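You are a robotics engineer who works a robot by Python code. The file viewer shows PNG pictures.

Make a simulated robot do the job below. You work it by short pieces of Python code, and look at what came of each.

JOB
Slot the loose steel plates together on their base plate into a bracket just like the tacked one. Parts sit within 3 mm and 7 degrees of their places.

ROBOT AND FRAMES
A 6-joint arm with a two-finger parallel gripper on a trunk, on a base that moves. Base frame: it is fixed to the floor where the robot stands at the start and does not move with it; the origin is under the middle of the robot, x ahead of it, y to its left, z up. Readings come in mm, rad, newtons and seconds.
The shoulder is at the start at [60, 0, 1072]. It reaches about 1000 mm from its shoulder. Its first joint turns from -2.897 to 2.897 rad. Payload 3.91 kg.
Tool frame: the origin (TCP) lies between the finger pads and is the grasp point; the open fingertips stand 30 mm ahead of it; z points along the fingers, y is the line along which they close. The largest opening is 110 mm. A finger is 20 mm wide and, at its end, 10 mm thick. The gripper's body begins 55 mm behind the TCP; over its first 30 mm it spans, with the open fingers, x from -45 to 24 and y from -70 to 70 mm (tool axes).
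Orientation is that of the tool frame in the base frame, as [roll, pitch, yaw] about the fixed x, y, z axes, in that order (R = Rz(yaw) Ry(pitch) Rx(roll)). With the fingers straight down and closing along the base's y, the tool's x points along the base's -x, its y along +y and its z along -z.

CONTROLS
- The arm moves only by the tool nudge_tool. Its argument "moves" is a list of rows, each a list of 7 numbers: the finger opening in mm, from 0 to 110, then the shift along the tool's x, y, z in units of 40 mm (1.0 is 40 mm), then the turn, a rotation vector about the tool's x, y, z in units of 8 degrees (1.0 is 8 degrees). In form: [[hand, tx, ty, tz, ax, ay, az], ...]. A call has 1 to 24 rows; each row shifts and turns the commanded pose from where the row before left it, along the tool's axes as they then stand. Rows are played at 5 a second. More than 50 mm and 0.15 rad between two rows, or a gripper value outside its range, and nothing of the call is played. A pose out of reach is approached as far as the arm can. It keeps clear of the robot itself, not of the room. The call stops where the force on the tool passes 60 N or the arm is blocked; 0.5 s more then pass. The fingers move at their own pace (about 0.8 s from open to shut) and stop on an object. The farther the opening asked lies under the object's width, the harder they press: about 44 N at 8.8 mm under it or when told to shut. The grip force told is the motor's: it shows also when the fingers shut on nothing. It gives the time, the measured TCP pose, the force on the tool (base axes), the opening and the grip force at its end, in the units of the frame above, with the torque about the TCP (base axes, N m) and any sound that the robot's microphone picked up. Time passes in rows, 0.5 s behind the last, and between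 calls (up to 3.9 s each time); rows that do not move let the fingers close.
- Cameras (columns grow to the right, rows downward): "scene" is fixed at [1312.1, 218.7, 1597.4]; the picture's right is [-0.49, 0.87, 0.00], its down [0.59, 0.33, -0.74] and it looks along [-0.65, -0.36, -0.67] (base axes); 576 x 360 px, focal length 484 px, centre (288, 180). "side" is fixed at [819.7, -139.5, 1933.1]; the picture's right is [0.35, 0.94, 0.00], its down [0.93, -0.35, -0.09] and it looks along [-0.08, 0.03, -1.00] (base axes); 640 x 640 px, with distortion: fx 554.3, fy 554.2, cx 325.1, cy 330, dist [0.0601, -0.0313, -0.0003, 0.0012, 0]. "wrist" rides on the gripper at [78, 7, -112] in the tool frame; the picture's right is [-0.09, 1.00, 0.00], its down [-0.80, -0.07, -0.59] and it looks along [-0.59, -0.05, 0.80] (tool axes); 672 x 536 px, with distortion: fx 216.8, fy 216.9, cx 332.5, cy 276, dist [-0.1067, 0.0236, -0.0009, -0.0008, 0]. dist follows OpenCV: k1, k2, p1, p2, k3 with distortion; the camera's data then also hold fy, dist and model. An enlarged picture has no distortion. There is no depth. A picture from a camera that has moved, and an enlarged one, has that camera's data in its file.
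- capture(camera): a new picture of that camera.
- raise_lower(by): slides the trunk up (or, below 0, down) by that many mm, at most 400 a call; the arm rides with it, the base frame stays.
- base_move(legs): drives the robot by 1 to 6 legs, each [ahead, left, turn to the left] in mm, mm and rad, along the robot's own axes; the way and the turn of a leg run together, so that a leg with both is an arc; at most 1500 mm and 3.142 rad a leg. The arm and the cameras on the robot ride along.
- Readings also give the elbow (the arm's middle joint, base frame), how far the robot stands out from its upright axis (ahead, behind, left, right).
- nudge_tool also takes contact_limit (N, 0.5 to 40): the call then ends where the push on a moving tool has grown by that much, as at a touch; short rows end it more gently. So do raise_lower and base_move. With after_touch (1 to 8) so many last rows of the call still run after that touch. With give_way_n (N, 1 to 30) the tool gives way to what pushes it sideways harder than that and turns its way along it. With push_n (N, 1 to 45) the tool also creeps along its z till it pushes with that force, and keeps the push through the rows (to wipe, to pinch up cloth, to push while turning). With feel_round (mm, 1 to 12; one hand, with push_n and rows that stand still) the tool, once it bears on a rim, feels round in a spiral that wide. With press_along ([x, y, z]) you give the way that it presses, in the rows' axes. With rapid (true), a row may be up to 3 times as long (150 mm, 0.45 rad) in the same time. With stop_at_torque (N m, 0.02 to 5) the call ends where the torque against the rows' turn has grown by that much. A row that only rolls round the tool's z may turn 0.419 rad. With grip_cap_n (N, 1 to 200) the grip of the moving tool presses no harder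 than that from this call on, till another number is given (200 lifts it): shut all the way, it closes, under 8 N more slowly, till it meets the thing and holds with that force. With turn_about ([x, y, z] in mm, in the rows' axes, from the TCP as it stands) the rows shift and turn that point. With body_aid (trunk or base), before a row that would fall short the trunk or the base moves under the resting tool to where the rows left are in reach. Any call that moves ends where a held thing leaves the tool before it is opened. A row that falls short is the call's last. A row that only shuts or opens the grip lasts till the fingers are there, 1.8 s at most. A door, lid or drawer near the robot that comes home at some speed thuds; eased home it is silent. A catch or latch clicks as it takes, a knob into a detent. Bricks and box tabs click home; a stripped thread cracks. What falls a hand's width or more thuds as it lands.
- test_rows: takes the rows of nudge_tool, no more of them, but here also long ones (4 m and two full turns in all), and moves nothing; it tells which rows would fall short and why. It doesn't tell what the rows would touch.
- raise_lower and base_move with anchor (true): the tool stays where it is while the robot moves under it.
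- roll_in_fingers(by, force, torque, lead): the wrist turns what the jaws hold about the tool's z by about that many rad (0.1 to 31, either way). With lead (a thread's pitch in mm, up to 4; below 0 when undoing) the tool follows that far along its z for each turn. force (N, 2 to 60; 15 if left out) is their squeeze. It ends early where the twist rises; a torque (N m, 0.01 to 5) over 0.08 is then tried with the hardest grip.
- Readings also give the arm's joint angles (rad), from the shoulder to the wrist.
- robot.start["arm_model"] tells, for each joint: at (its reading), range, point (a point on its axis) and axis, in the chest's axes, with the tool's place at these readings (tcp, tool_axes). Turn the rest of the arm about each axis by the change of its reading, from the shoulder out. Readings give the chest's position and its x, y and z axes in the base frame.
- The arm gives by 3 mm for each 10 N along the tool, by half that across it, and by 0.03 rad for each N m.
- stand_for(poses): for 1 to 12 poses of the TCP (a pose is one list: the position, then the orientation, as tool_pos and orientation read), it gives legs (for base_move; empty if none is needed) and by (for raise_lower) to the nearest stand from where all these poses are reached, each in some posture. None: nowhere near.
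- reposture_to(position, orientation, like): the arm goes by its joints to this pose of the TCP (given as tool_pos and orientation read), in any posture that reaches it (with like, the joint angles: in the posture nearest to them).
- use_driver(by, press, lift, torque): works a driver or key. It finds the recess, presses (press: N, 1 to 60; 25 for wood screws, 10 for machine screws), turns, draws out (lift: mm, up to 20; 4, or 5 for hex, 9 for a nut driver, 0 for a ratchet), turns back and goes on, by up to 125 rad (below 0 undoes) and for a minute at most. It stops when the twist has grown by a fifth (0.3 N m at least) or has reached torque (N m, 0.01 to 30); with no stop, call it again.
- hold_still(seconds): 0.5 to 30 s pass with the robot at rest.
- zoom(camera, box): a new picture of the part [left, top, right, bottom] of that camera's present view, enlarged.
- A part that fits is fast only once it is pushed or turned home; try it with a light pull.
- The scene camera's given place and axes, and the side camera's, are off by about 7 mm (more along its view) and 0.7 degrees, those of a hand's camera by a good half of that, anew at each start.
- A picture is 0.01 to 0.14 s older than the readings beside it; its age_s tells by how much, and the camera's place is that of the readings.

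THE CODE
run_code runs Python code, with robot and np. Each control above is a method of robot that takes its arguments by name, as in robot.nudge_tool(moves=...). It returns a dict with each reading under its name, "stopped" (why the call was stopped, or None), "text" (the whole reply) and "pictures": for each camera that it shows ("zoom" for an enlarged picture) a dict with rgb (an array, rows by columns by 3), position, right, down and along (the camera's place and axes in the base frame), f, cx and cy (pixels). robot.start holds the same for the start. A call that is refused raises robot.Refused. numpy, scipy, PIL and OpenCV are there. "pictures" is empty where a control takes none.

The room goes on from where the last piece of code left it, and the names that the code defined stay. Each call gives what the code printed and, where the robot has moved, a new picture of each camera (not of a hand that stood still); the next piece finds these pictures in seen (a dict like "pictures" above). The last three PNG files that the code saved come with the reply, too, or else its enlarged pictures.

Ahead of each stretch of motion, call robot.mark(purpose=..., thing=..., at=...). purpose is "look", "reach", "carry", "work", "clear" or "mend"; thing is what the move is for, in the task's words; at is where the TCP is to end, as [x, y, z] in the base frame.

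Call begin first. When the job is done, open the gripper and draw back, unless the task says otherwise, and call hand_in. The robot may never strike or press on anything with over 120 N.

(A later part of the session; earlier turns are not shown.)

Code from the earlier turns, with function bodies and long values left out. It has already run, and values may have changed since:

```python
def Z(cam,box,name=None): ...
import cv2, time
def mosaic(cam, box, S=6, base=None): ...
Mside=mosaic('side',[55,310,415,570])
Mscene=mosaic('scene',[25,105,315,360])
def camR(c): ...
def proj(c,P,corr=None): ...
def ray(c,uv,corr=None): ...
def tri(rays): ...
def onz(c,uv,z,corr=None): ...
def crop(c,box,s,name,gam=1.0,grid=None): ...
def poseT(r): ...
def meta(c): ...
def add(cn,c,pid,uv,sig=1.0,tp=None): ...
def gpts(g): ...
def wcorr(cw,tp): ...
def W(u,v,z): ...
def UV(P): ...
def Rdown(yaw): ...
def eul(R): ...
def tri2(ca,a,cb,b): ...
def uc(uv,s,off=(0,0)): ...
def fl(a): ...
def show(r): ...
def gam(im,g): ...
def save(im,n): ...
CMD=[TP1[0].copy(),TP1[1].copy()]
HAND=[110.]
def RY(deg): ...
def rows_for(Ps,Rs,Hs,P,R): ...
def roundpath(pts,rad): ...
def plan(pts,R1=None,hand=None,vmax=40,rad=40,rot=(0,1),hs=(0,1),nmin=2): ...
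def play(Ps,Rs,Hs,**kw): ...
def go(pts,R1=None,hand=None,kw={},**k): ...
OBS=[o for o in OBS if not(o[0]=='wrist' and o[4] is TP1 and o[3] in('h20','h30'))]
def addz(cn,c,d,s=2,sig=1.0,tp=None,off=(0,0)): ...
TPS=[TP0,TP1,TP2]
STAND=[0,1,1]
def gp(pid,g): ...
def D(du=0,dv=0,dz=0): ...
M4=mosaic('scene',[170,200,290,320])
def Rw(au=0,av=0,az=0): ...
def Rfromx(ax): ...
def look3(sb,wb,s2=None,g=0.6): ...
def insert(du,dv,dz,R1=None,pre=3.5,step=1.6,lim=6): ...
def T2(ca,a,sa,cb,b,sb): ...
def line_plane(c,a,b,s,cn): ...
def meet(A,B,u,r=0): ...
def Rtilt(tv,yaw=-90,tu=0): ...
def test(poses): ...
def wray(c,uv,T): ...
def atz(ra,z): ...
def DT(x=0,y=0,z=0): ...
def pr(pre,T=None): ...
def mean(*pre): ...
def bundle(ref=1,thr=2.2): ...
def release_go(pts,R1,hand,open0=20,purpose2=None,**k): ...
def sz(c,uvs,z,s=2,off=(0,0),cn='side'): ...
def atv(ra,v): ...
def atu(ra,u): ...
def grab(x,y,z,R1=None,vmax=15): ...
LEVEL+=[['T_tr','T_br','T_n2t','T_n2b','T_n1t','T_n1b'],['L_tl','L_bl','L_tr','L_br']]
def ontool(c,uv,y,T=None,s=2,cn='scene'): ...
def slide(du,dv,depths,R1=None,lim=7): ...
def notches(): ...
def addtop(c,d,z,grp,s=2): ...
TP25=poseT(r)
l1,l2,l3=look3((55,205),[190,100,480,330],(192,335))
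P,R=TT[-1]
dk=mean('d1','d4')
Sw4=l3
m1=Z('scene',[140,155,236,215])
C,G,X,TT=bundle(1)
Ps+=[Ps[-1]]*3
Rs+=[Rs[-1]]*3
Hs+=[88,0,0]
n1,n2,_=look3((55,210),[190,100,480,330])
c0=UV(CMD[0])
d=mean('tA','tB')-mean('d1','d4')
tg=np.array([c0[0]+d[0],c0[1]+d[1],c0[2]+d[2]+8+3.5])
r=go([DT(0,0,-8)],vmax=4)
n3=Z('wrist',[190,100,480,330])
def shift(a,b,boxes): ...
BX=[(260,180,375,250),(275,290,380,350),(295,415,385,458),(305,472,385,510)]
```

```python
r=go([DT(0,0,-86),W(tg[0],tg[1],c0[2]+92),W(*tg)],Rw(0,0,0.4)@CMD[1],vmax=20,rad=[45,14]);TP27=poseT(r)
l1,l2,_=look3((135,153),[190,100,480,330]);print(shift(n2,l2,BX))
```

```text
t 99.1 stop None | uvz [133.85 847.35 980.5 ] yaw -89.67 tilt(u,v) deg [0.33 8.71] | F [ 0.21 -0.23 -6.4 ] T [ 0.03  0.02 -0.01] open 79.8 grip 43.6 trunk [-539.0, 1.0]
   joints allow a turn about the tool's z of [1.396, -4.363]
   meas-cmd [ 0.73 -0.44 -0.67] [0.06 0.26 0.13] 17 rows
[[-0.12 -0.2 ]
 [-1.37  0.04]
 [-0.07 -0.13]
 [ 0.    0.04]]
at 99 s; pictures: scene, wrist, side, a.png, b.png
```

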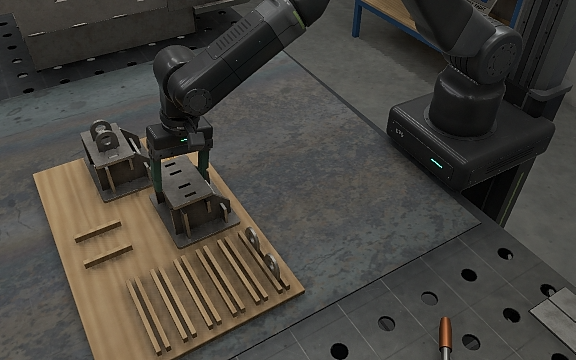

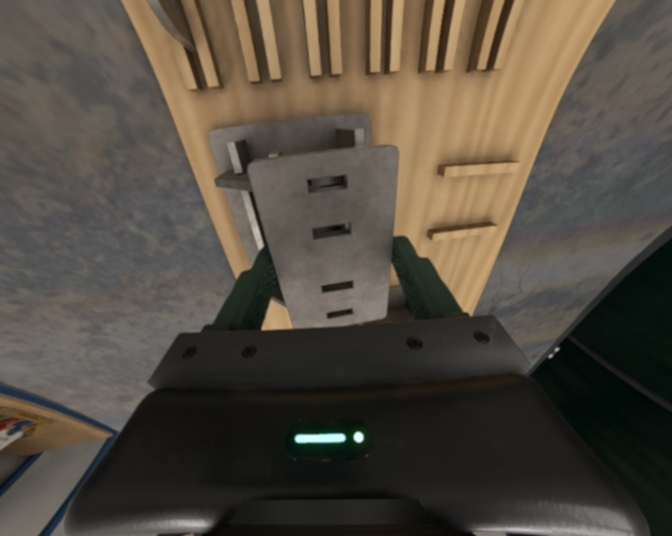

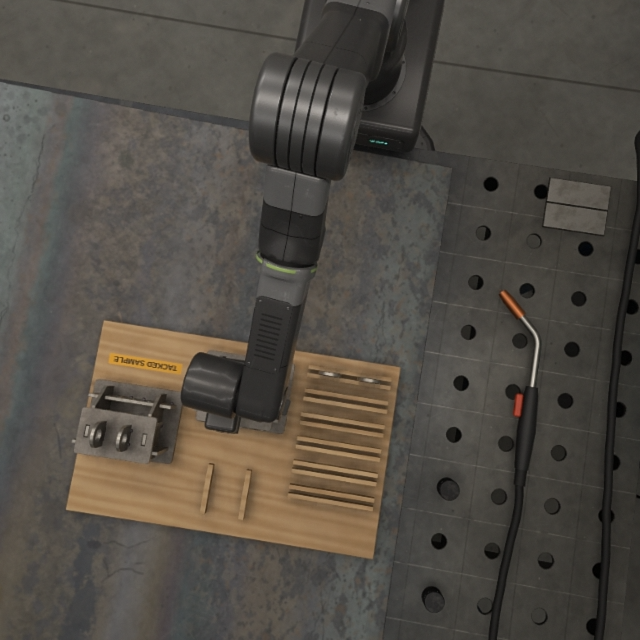

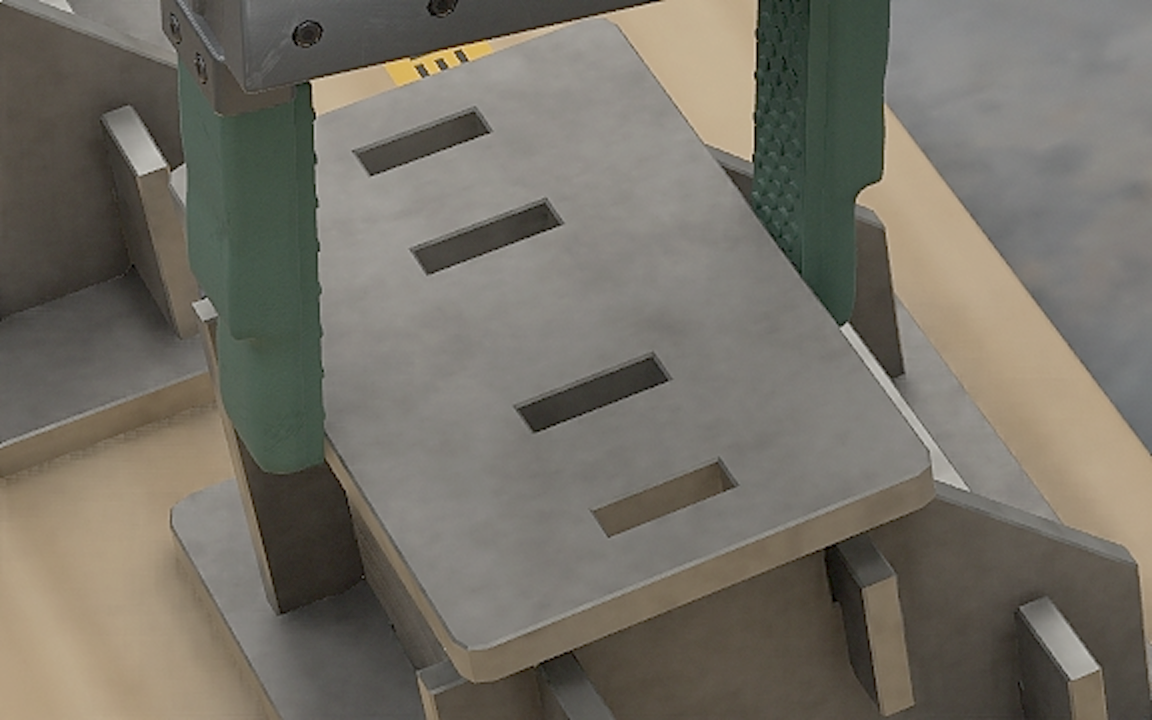

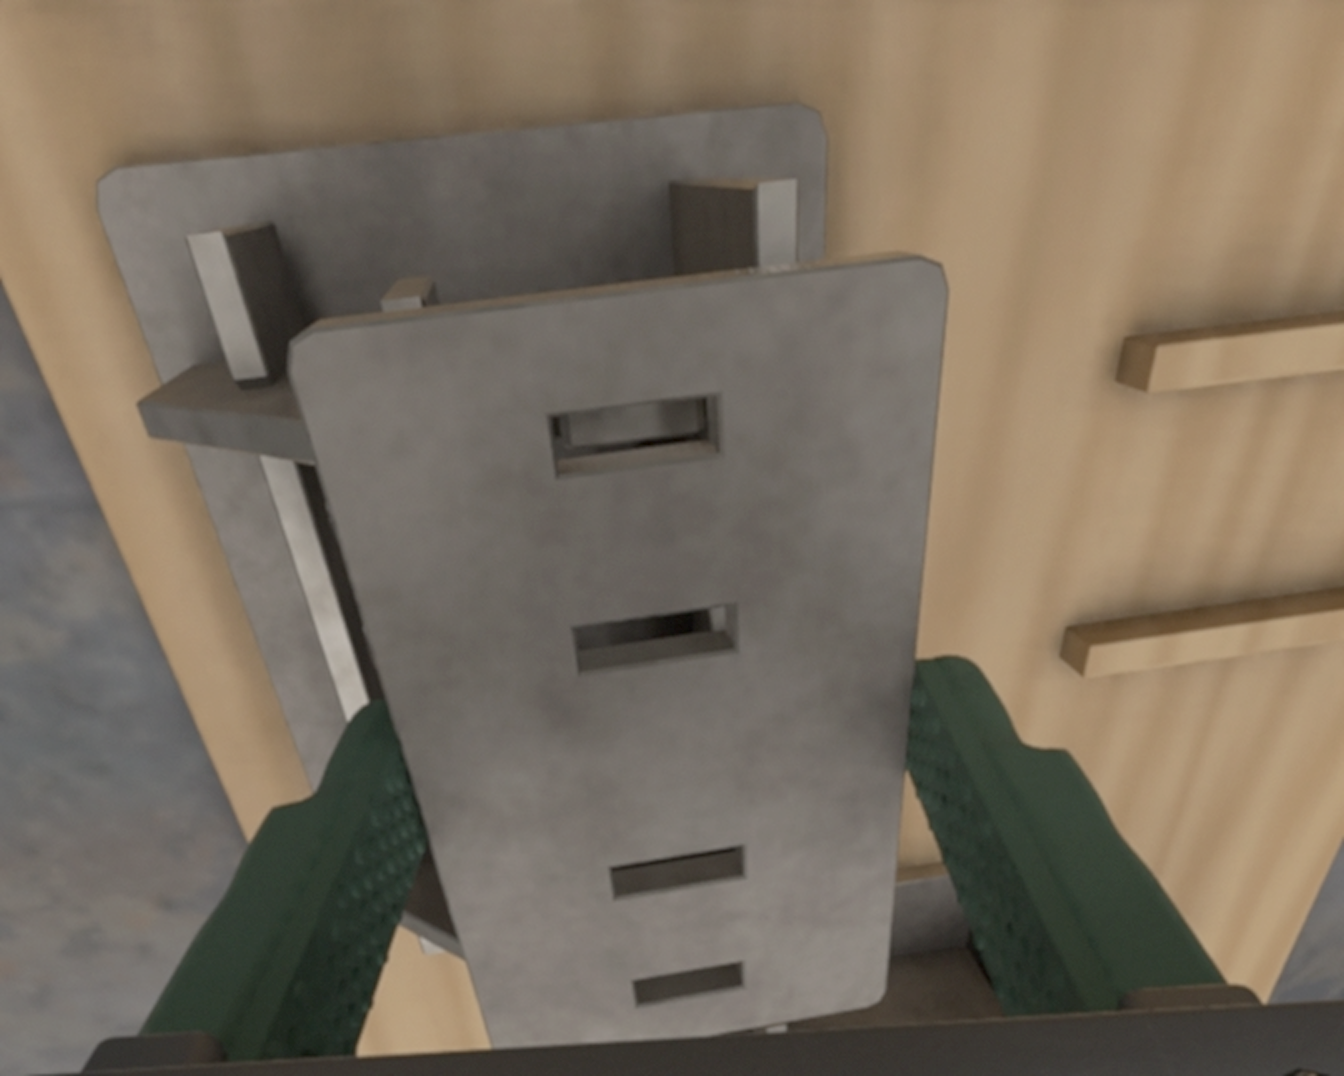

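```python
addz('scene',l1,{'gH':(307.5,34.5)},tp=TP27)
addz('scene',l1,{'e1_tl':(476,105),'e1_tr':(494,131),'e1_br':(369,177),'e1_bl':(351,150),'e4_tl':(720,456),'e4_tr':(740,486),'e4_br':(608,539),'e4_bl':(589,509),'L4_tr':(1102,670),'L4_br':(1072,682)})
addz('scene',m1,{'x4_tr':(835,552),'x4_br':(806,564)})
addz('wrist',l2,{'e4_tr':(547,413),'e4_br':(721,392),'e4_tl':(555,477),'e4_bl':(723,453),'e1_tr':(632,980),'e1_br':(744,961),'e1_tl':(636,1006),'e1_bl':(745,987),'bc1':(98,183),'bc2':(821,112),'L4_tr':(188,236),'L4_br':(220,231),'x4_tr':(383,301),'x4_br':(420,296)},tp=TP27)
TPS.append(TP27);STAND.append(2)
C,G,X,TT=bundle(1);P,R=TT[-1];print(UV(P),np.degrees(UV(R.T)))
print(mean('e1'),mean('tA'));print(mean('e4'),mean('tB'));print(mean('e1_t','e4_t'),mean('e1_b','e4_b'))
```

```text
wrist wl_bl 1 [2.65 1.88]; wrist gt+-6 3 [ 2.71 -0.49]; 
cost 110.51865736087792 723
vis-read [0.29 0.34 1.  ] [ 0.08 -0.11  0.04] vis-cmd [ 1.02 -0.1   0.33]
[134.14 847.69 981.5 ] [[ 57.29  -0.37   0.18]
 [  0.33  56.64   8.63]
 [  0.23   8.63 -56.64]]
[ 83.54 851.49 962.4 ] [ 83.53 852.28 951.1 ]
[184.37 850.77 963.02] [183.44 851.68 951.1 ]
[134.2  840.13 963.08] [133.7  862.13 962.34]
at 99 s; pictures: none, as the robot has not moved
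```

```python
r=insert(-0.55,0.85,-11.8,pre=2.0,step=1.4,lim=9);TP28=poseT(r)
l1,l2,_=look3((135,157),[190,100,480,330]);print(shift(n2,l2,BX))
```

```text
t 101.3 stop None | uvz [132.51 849.25 970.4 ] yaw -89.61 tilt(u,v) deg [0.29 8.76] | F [ 0.09 -1.66 -4.7 ] T [ 0.01  0.05 -0.05] open 79.8 grip 43.9 trunk [-539.0, 1.0]
   joints allow a turn about the tool's z of [1.571, -4.363]
   meas-cmd [-0.06  0.61  1.03] [0.   0.2  0.18] 10 rows
[[ 0.37  0.4 ]
 [-1.62 -0.12]
 [-0.04 -0.16]
 [  nan   nan]]
at 101 s; pictures: scene, wrist, side, a.png, b.png
```

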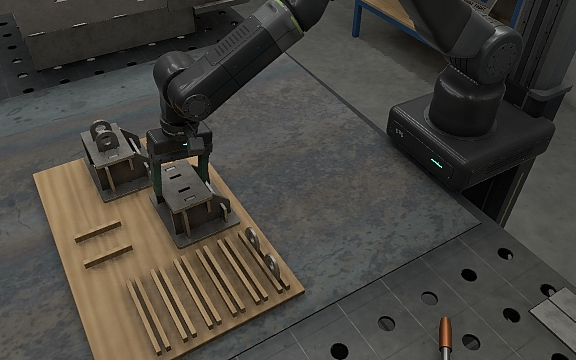

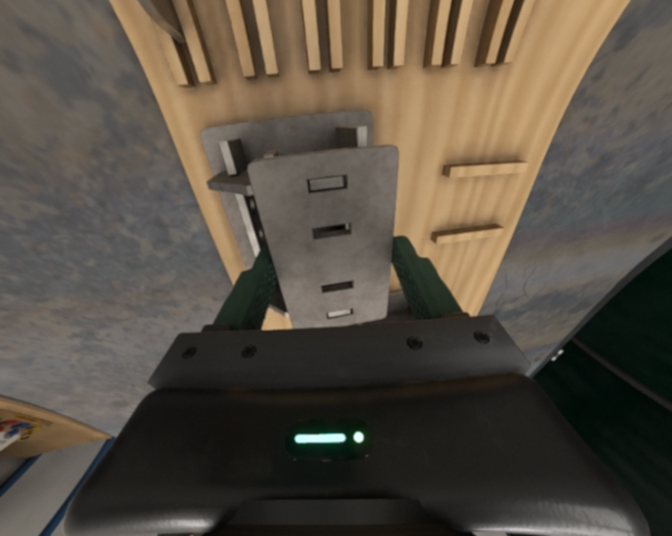

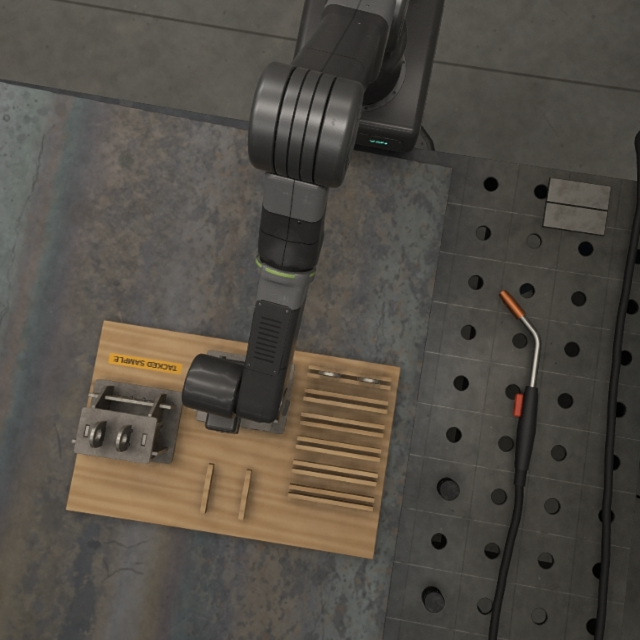

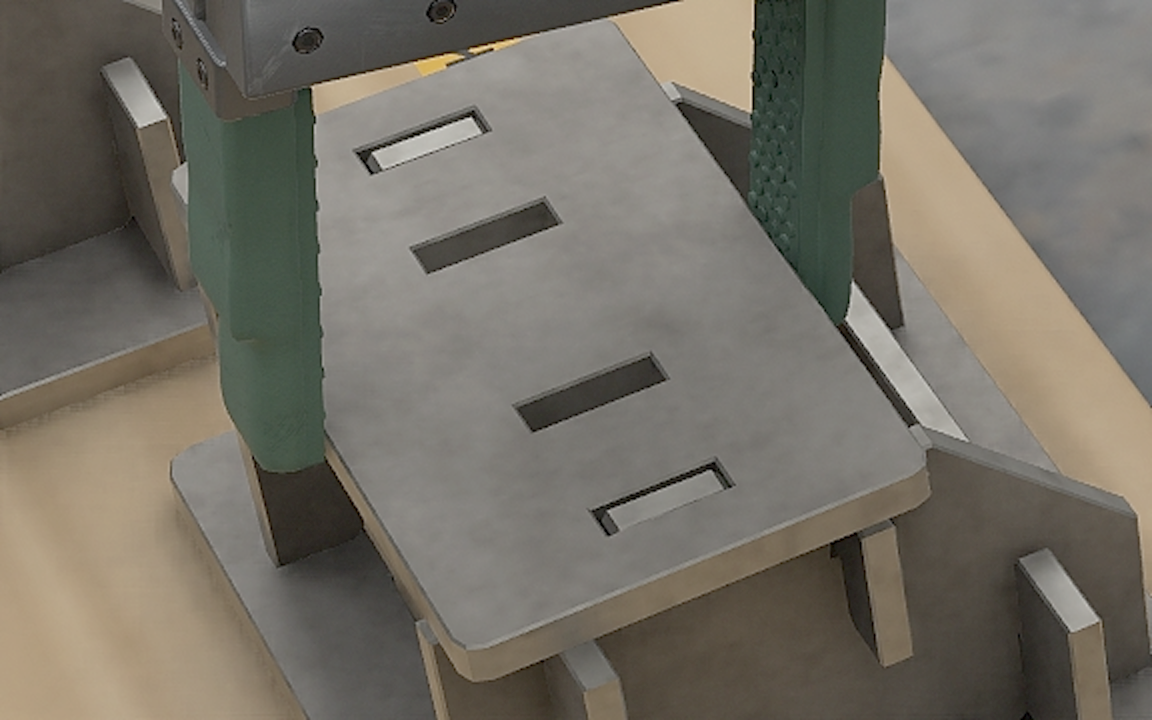

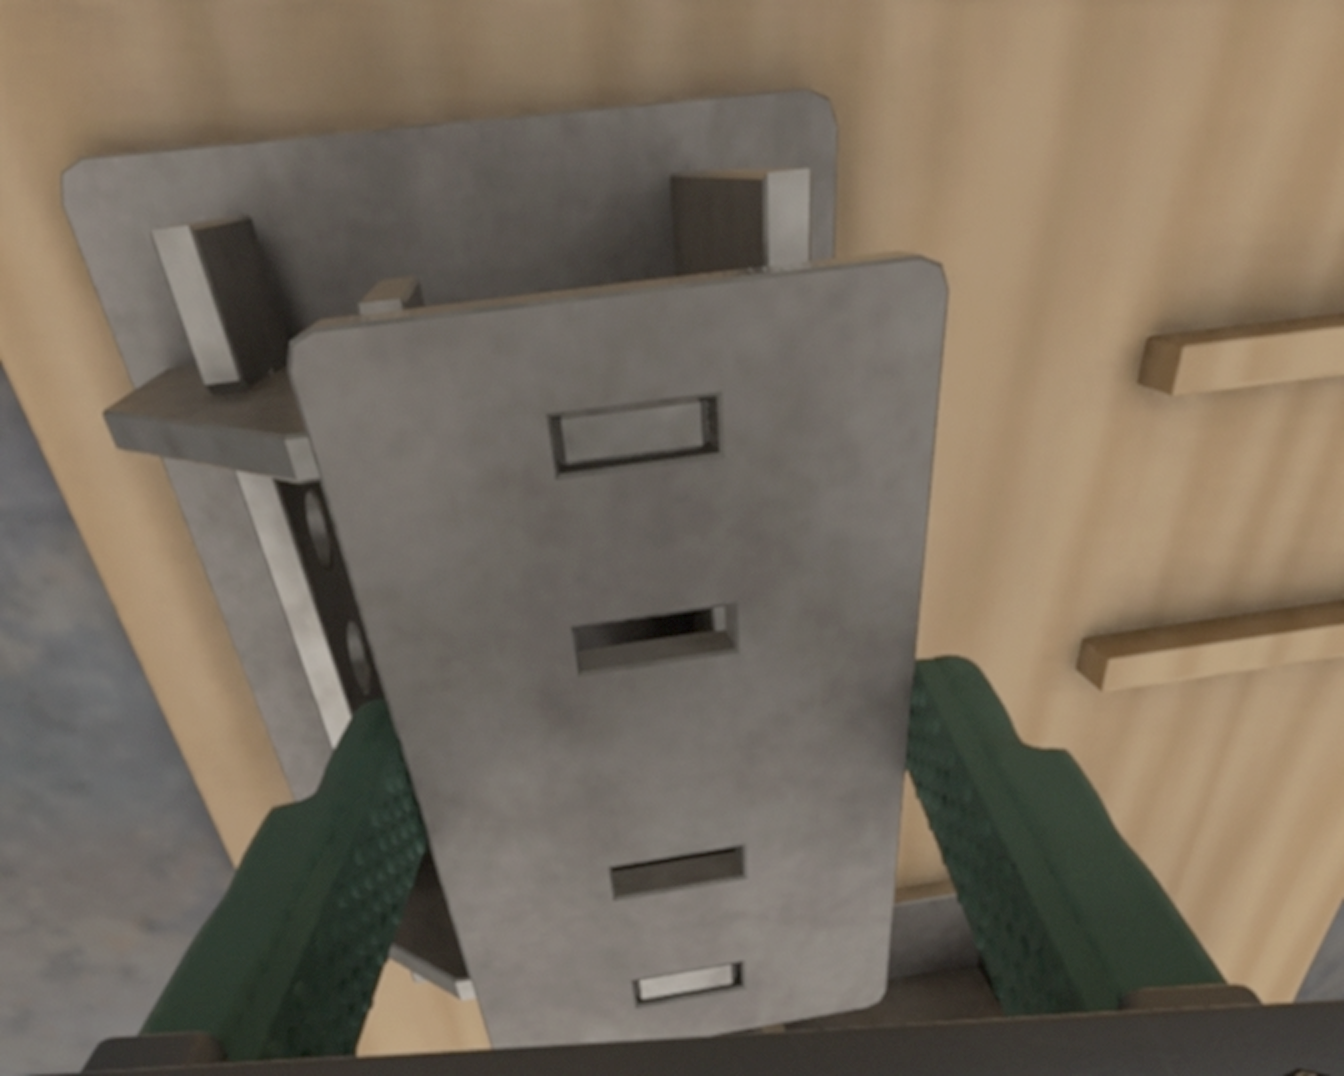

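```python
print(np.array([atu(ray(Mscene,uc(uv,2.4,(310,70)),C['scene']),-40.8) for uv in[(432,218),(410,222),(425,274),(445,405),(353,350),(510,330),(325,518),(622,424)]]))
print(sz(Mside,[(1583,365),(1580,383),(1722,387),(1719,405),(1815,402),(1812,420),(1957,424),(1954,442)],895,1))
crop(Mside,[1560,340,1990,470],3,'a.png',0.7)
```

```text
[[-40.8  935.05 997.  ]
 [-40.8  938.07 997.47]
 [-40.8  938.23 988.23]
 [-40.8  940.98 965.43]
 [-40.8  950.75 979.49]
 [-40.8  929.28 974.51]
 [-40.8  961.58 952.91]
 [-40.8  917.94 952.4 ]]
[[265.75 773.94 895.  ]
 [265.7  779.62 895.  ]
 [309.66 773.93 895.  ]
 [309.59 779.61 895.  ]
 [339.02 774.01 895.  ]
 [338.94 779.68 895.  ]
 [383.77 773.85 895.  ]
 [383.67 779.52 895.  ]]
at 101 s; pictures: a.png
```

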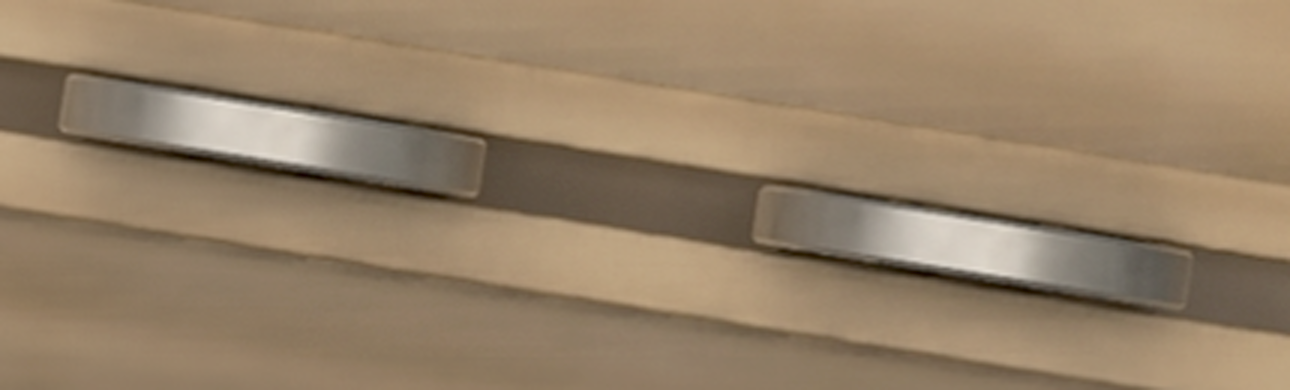

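```python
Pd=D(0,0,-1.2);Rd=CMD[1];old=CMD[0].copy()
CMD[0]=Pd;HAND[0]=93.
Ps,Rs,Hs=plan([DT(0,0,-52),W(287.0,776.9,1010),W(287.0,776.9,960)],RY(-90.3),hand=20,vmax=32,rad=[24,40],rot=(0.2,0.85),hs=(0.25,0.75))
CMD[0]=old;HAND[0]=0.
robot.mark(purpose='reach',thing='first lug',at=fl(W(287.7,776.8,912)))
r=play([Pd]*3+Ps,[Rd]*3+Rs,[0,93,93]+Hs);TP29=poseT(r)
l1,l2,l3=look3((195,190),[220,40,480,310],(192,335))
crop(l3,[0,0,640,640],2,'c.png',0.8)
```

```text
t 104.6 stop None | uvz [289.97 775.63 960.6 ] yaw -90.24 tilt(u,v) deg [0.11 0.09] | F [-0.05 -0.09 -0.1 ] T [-0.02  0.01  0.02] open 20.4 grip 0.1 trunk [-539.0, 1.0]
   joints allow a turn about the tool's z of [1.222, -4.712]
   meas-cmd [ 2.97 -1.27  0.6 ] [-0.09  0.11  0.06] 14 rows
at 105 s; pictures: scene, wrist, side, a.png, b.png, c.png
```

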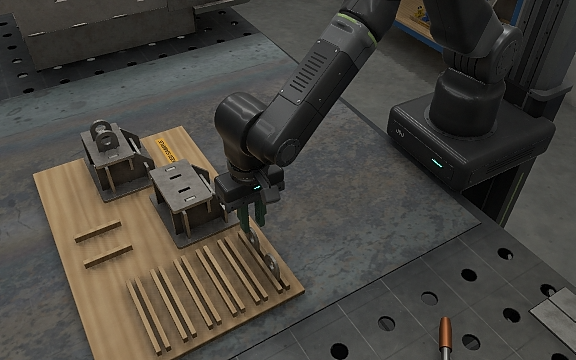

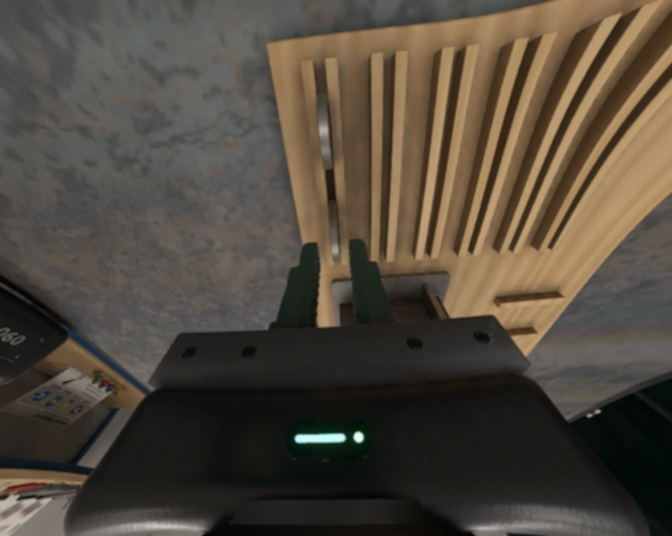

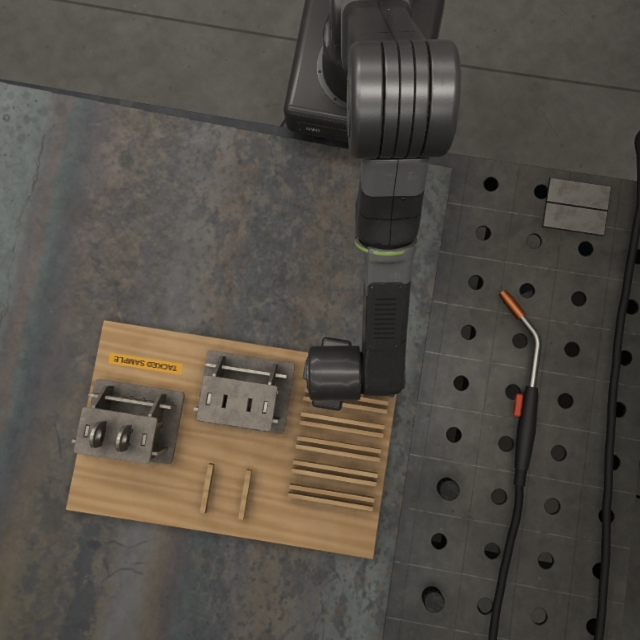

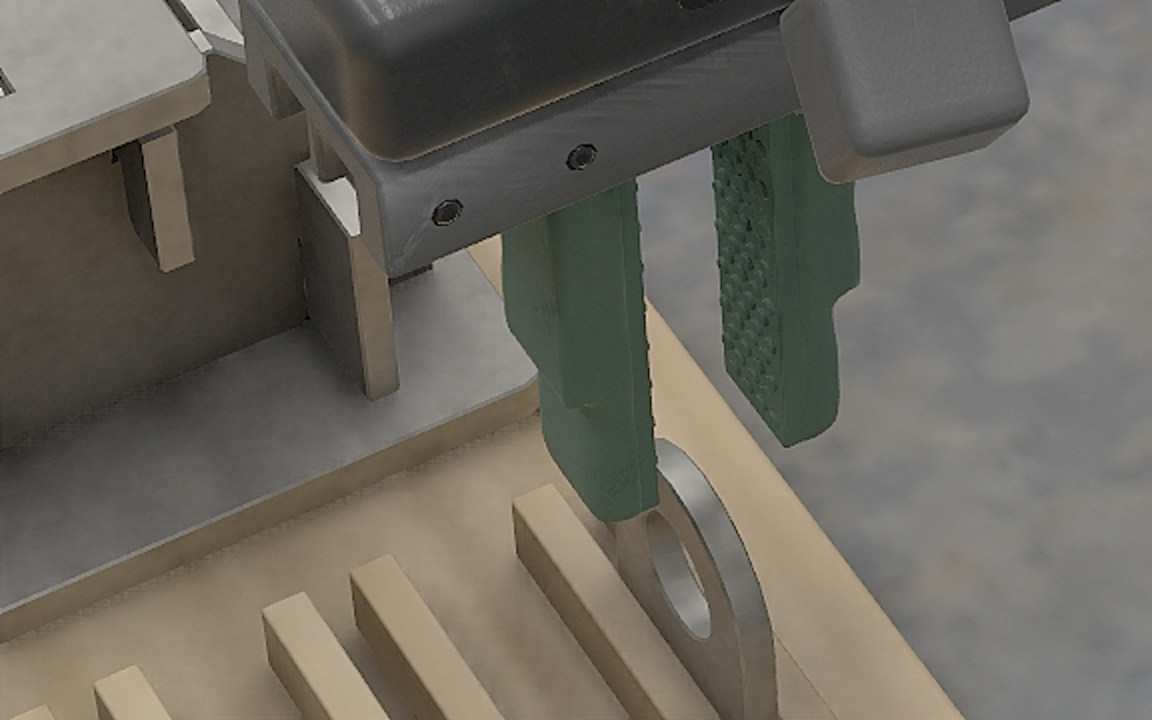

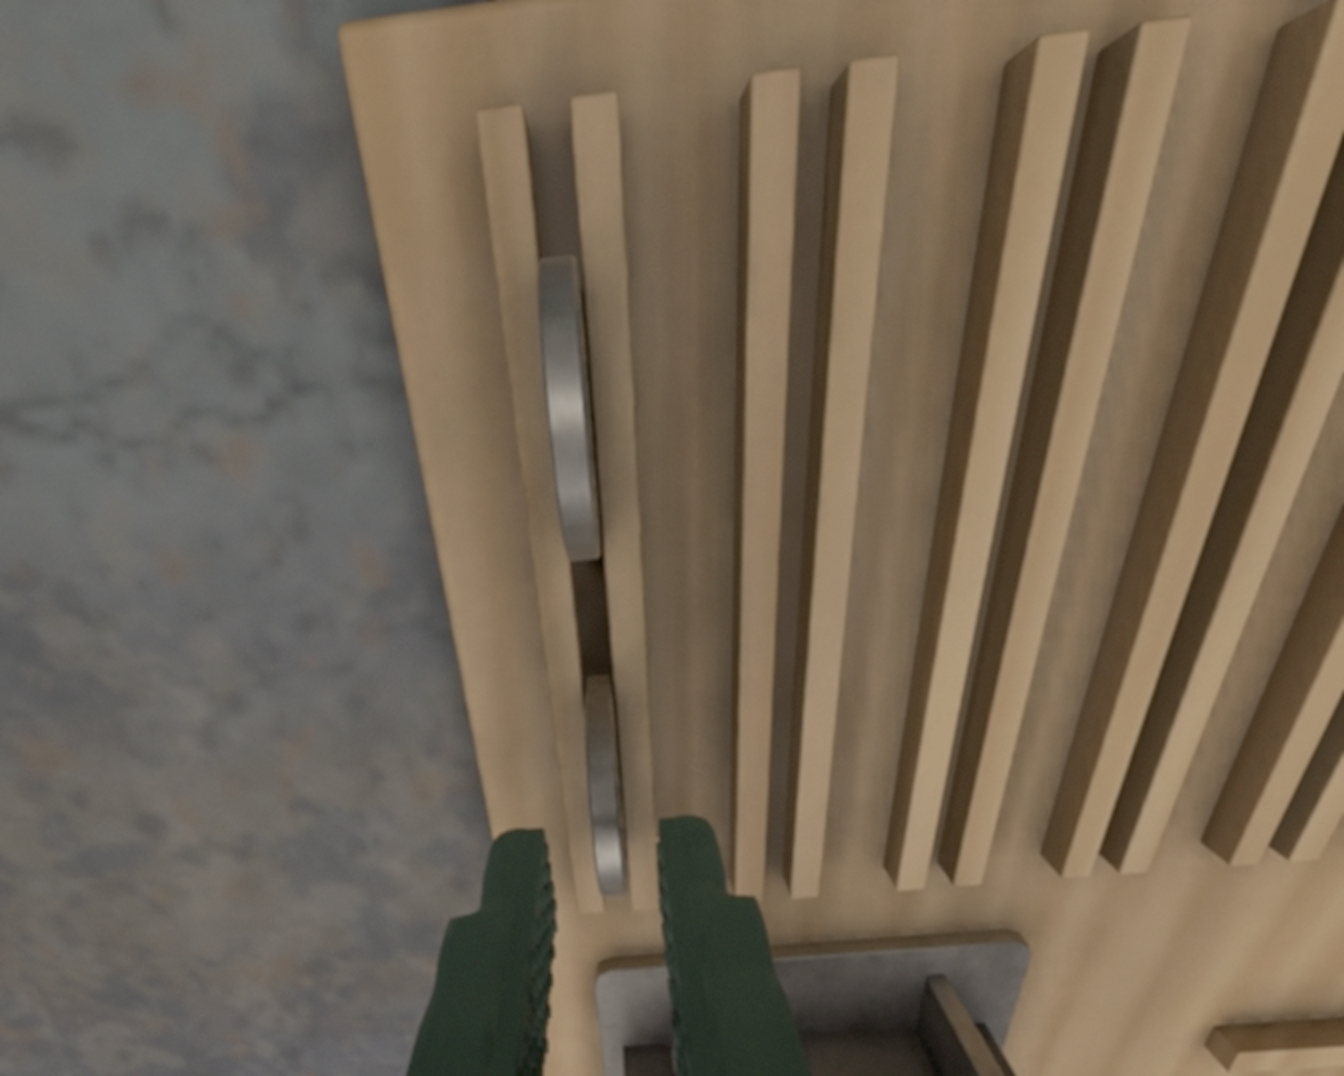

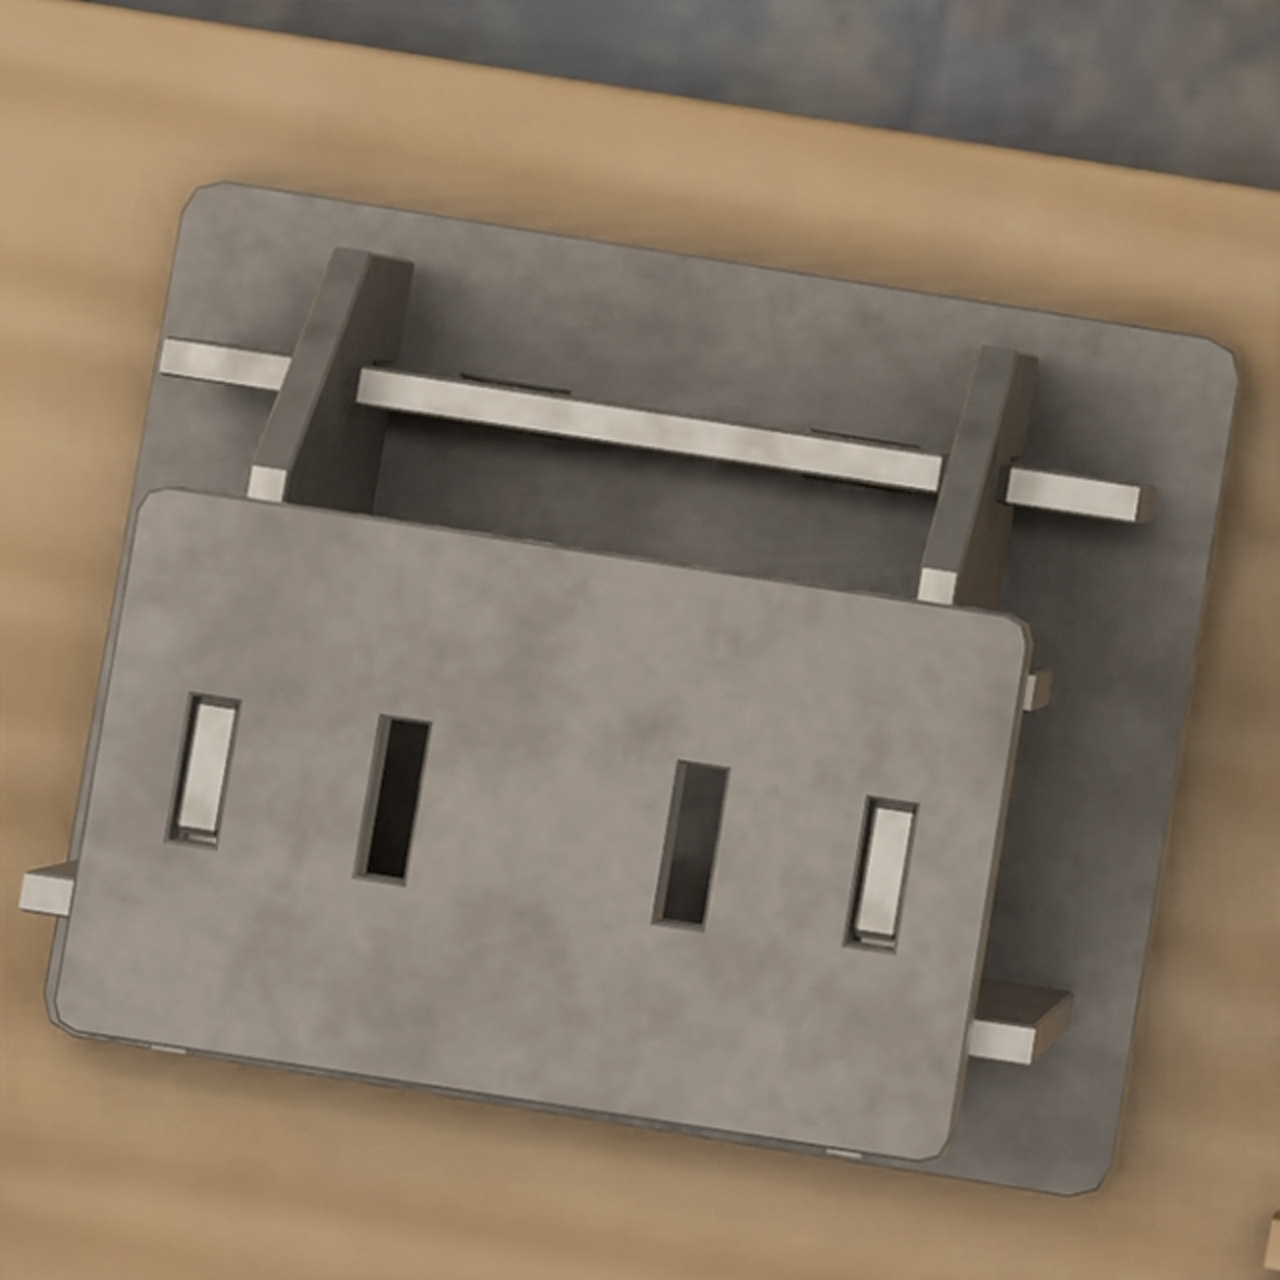

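```python
addz('scene',l1,{'gH':(447,213),'gG':(582,157),'gt++20.2':(657,505),'gt+-20.2':(785,448)},tp=TP29)
RL=[]
addtop(Mside,{'r1t':(2020,408),'r1b':(2017,430),'r2t':(2013,456),'r2b':(2010,479),'r3t':(1999,549),'r3b':(1996,571),'r4t':(1991,599),'r4b':(1988,621),'r4tl':(1493,519),'r4bl':(1490,541)},879.7,RL,s=1);LEVEL.append(RL)
addz('scene',M4,{'r2t':(1351,1062),'r2b':(1309,1083),'r3t':(1178,1151),'r3b':(1134,1172),'r4t':(1084,1199),'r4b':(1038,1222)})
addz('wrist',l2,{'r1t':(478,112),'r1b':(522,106),'r2t':(571,98),'r2b':(616,92),'r3t':(753,75),'r3b':(799,69),'r4t':(851,62),'r4b':(897,57),'r4tl':(792,898),'r4bl':(818,897),'brd2':(340,27)},tp=TP29)
Sw5=l3;DK=[]
addtop(Sw5,{'D1_tl':(189,691),'D1_tr':(241,698),'D1_br':(217,849),'D1_bl':(164,841),'D2_tl':(380,713),'D2_tr':(433,721),'D2_br':(406,886),'D2_bl':(353,878),'D3_tl':(678,759),'D3_tr':(731,767),'D3_br':(704,932),'D3_bl':(651,924),'D4_tl':(867,795),'D4_tr':(920,803),'D4_br':(895,954),'D4_bl':(842,946)},952,DK);LEVEL.append(DK)
m1=Z('scene',[135,157,231,217]);crop(m1,[0,0,576,360],2,'a.png',0.7)
TPS.append(TP29);STAND.append(2)
```

```text
at 105 s; pictures: a.png
```

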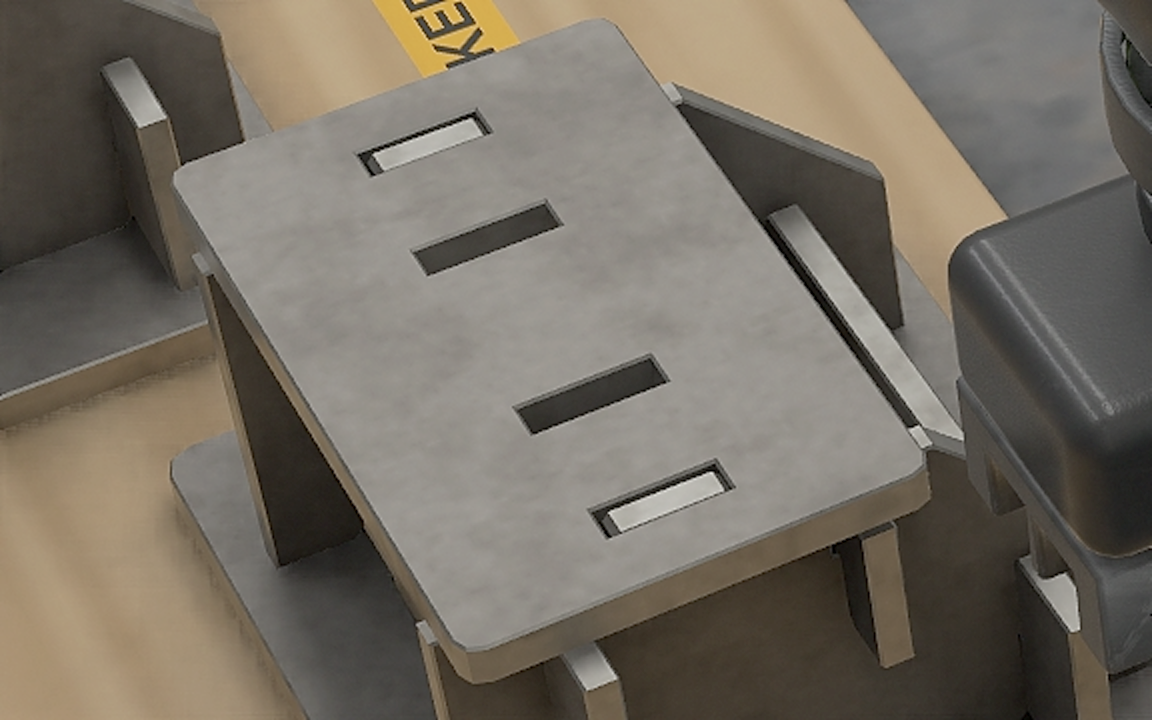

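```python
addz('scene',m1,{'D1_tl':(477,107),'D1_tr':(494,133),'D1_br':(371,178),'D1_bl':(354,152),'D2_tl':(548,198),'D2_tr':(566,225),'D2_br':(427,277),'D2_bl':(409,249),'D3_tl':(651,351),'D3_tr':(671,381),'D3_br':(530,436),'D3_bl':(511,406),'D4_tl':(717,457),'D4_tr':(737,488),'D4_br':(606,540),'D4_bl':(586,509)})
C,G,X,TT=bundle(1);P,R=TT[-1];print(UV(P),np.degrees(UV(R.T)))
lg=sz(Mside,[(67,73),(60,130),(487,141),(478,198),(760,184),(752,243),(1192,253),(1185,309)],895,3,(1560,340));print(lg)
LG=[lg[:4].mean(0),lg[4:].mean(0)];LG[1][0]=lg[6:,0].mean()-22;print(LG,R.T@(W(*LG[0])-P))
for k in('D1','D2','D3','D4','r1','r2'): print(k,mean(k))
```

```text
wrist wl_bl 1 [2.64 1.87]; wrist gt+-6 3 [ 2.74 -0.45]; 
cost 117.8325747067603 797
vis-read [-1.    0.5  -0.46] [0.01 0.12 0.09] vis-cmd [ 1.97 -0.77  0.14]
[288.97 776.13 960.14] [[ 57.3    0.16   0.23]
 [ -0.16  57.3    0.09]
 [  0.23   0.09 -57.3 ]]
[[265.37 773.68 895.  ]
 [265.58 779.63 895.  ]
 [309.62 773.82 895.  ]
 [309.61 779.81 895.  ]
 [338.34 773.8  895.  ]
 [338.45 779.96 895.  ]
 [383.76 773.85 895.  ]
 [383.9  779.69 895.  ]]
[array([287.54, 776.73, 895.  ]), array([361.83, 776.83, 895.  ])] [-1.69  0.52 65.13]
D1 [ 82.96 852.85 951.77]
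D2 [111.04 852.71 951.8 ]
D3 [154.98 852.54 951.82]
D4 [183.03 852.31 951.82]
r1 [404.22 769.07 879.4 ]
r2 [404.35 784.54 879.42]
at 105 s; pictures: none, as the robot has not moved
```

```python
r=grab(-1.5,0.5,47.5);TP30=poseT(r)
assert 4<r['opening']<8 and np.linalg.norm(r['contact_force'])<8
c0=UV(CMD[0]);print(c0)
tg=np.array([111.0,852.4,c0[2]+89.8])
robot.mark(purpose='carry',thing='first lug into an inner slot of the top plate',at=fl(W(tg[0],tg[1],c0[2]+79)))
r=go([D(0,0,106),W(tg[0],tg[1],c0[2]+108),W(*tg)],RY(0.1),vmax=28,rad=[50,17],rot=(0.1,0.92));TP31=poseT(r)
l1,l2,_=look3((130,138),[230,130,480,330])
```

```text
t 106.8 stop None | uvz [285.86 776.69 913.2 ] yaw -90.24 tilt(u,v) deg [ 0.11 -0.03] | F [ 0.64  0.33 -0.1 ] T [-0.01 -0.    0.04] open 5.8 grip 43.7 trunk [-539.0, 1.0]
   mean force [-0.13, -0.2, 0.04]
   joints allow a turn about the tool's z of [1.222, -4.712]
   meas-cmd [ 0.36 -0.7   0.7 ] [0.03 0.11 0.06] 8 rows
[285.5  777.39 912.5 ]
t 110.7 stop None | uvz [ 112.72  852.86 1003.1 ] yaw 0.05 tilt(u,v) deg [-0.09  0.06] | F [ 0.56 -0.43 -0.3 ] T [0.01 0.03 0.  ] open 5.8 grip 44.2 trunk [-539.0, 1.0]
   joints allow a turn about the tool's z of [3.142, -2.793]
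   meas-cmd [1.72 0.46 0.8 ] [-0.06 -0.09 -0.05] 18 rows
at 111 s; pictures: scene, wrist, side, a.png, b.png
```

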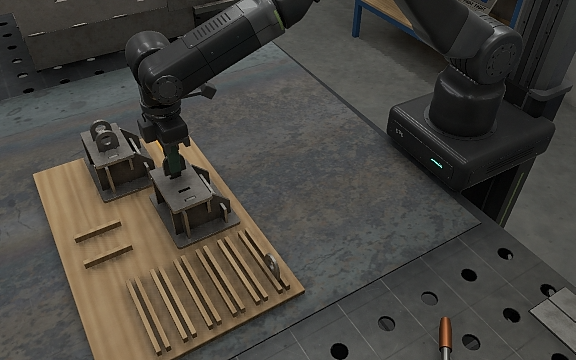

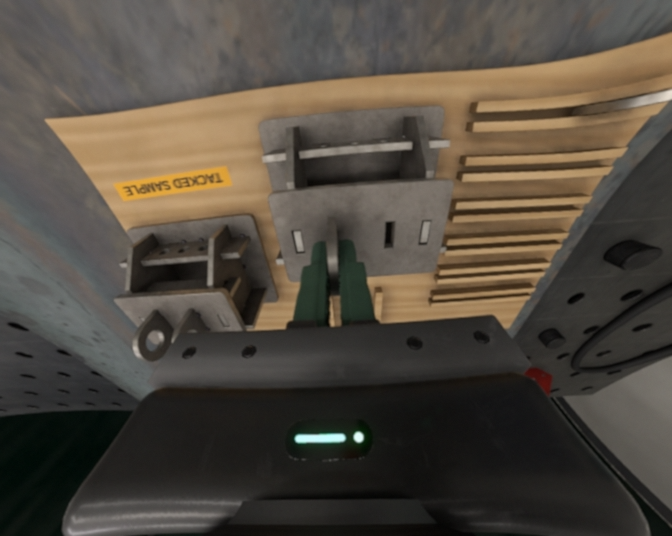

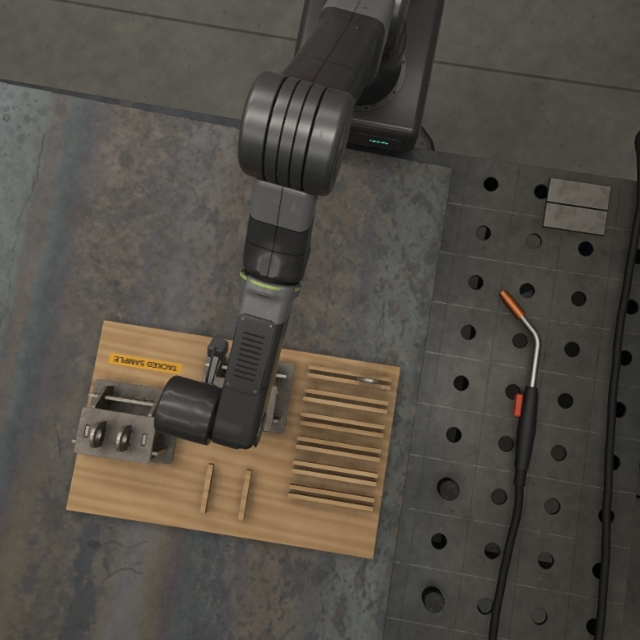

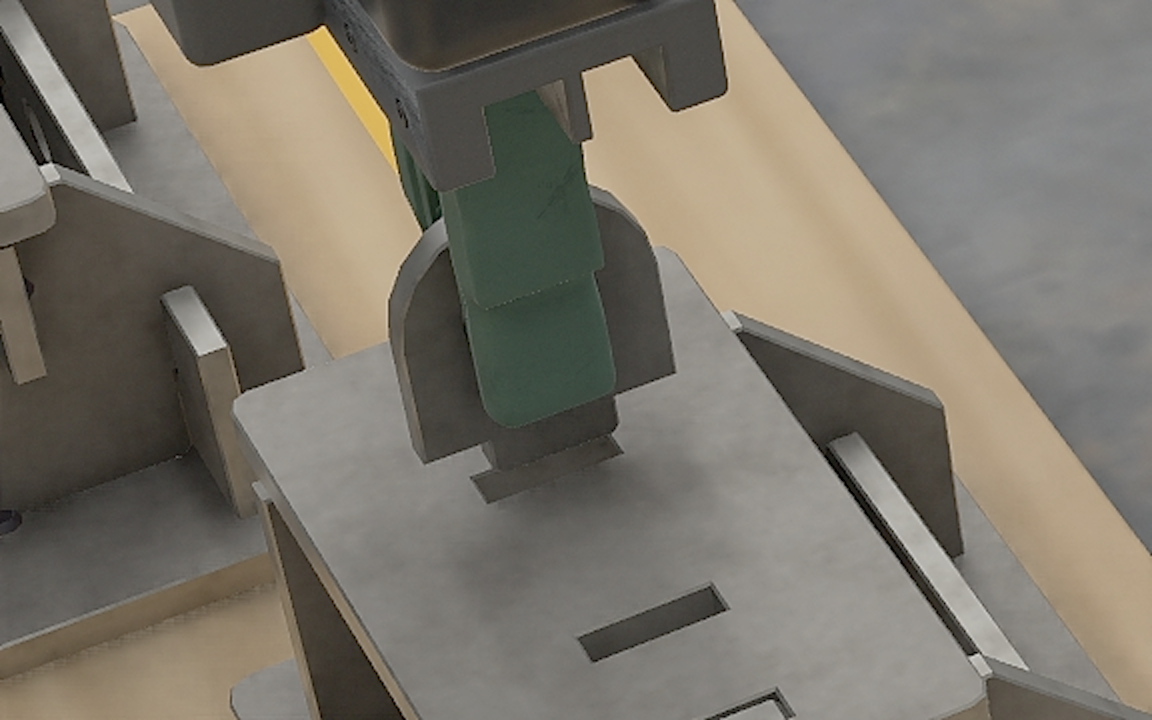

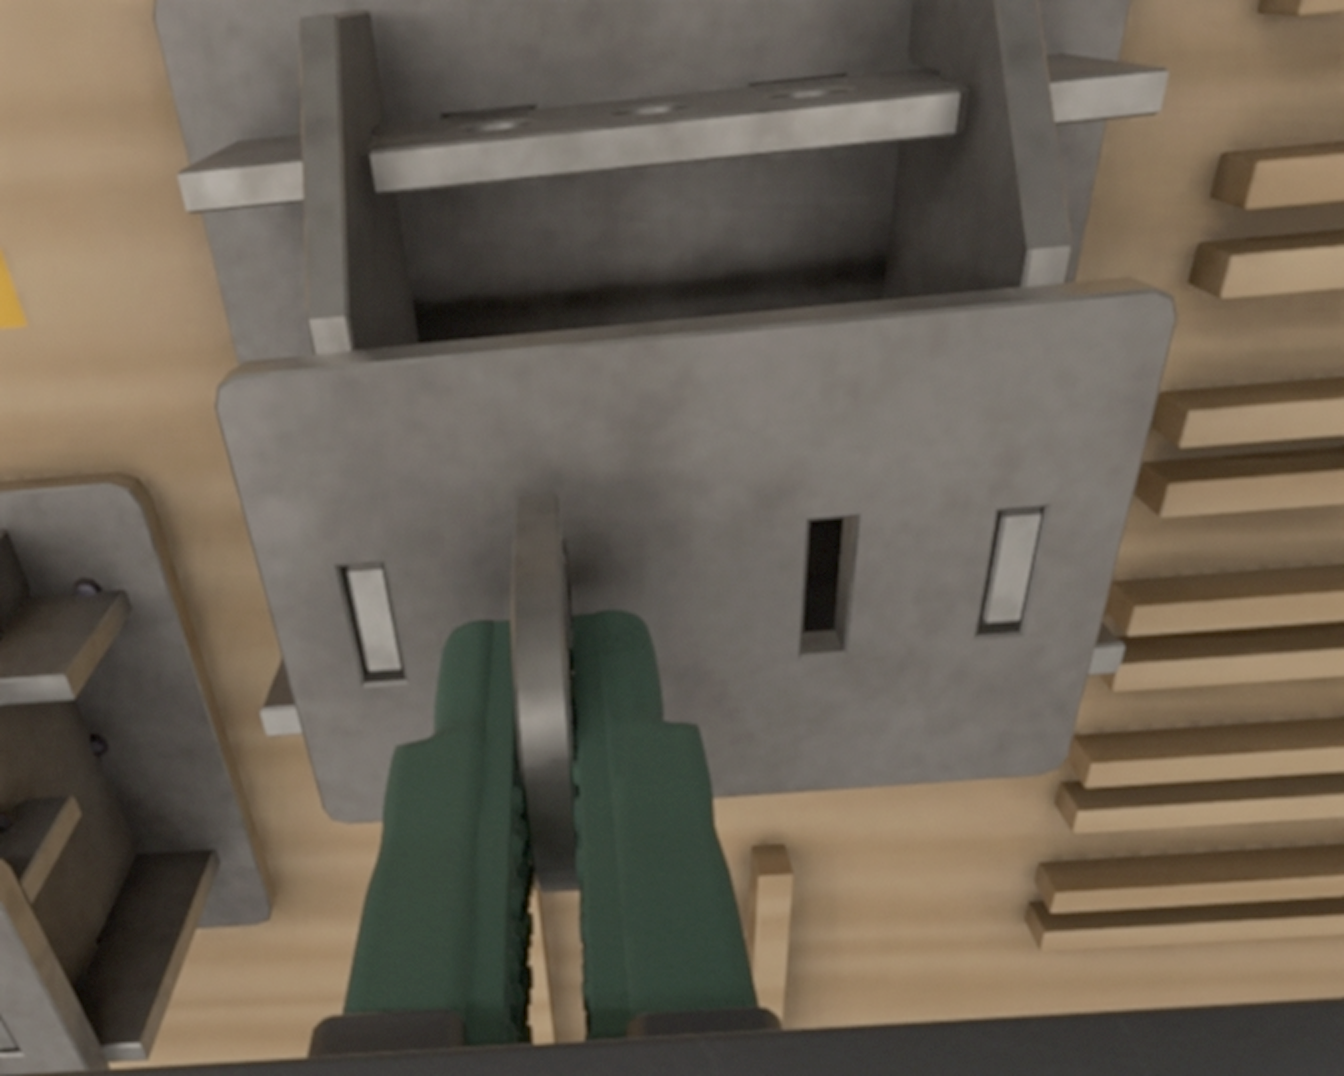

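```python
addz('scene',l1,{'gC':(351,39),'gD':(402,113)},tp=TP31,sig=1.5)
addz('wrist',l2,{'D1_tl':(336,566),'D1_tr':(385,562),'D1_br':(408,681),'D1_bl':(363,685),'D3_tl':(807,519),'D3_tr':(859,514),'D3_br':(845,651),'D3_bl':(798,656),'D4_tl':(997,509),'D4_tr':(1049,505),'D4_br':(1023,632),'D4_bl':(975,636),'r4tl':(1218,268),'r4bl':(1216,298)},tp=TP31)
OBS=OBS[:-2]
TPS.append(TP31);STAND.append(2)
C,G,X,TT=bundle(1);P,R=TT[-1];print(UV(P),np.degrees(UV(R.T)))
print(mean('D2'),R.T@(W(*mean('D2'))-P))
for uv in((425,464),(677,373)): print(uv,*ontool(l1,uv,2.8))
```

```text
wrist wl_bl 1 [2.65 1.86]; wrist gt+-6 3 [ 2.75 -0.45]; 
cost 122.7801832024227 825
vis-read [-1.32 -0.65  0.05] [-0.13  0.05 -0.04] vis-cmd [ 0.41 -0.19  0.85]
[ 111.41  852.21 1003.15] [[ -0.02 -57.3   -0.19]
 [ 57.3   -0.02  -0.04]
 [ -0.04   0.19 -57.3 ]]
[111.09 852.7  951.83] [-0.33 -0.29 51.32]
(425, 464) [-20.78   2.8   39.17] [114.19 873.11 964.04]
(677, 373) [23.04  2.8  39.24] [114.18 829.29 963.83]
at 111 s; pictures: none, as the robot has not moved
```

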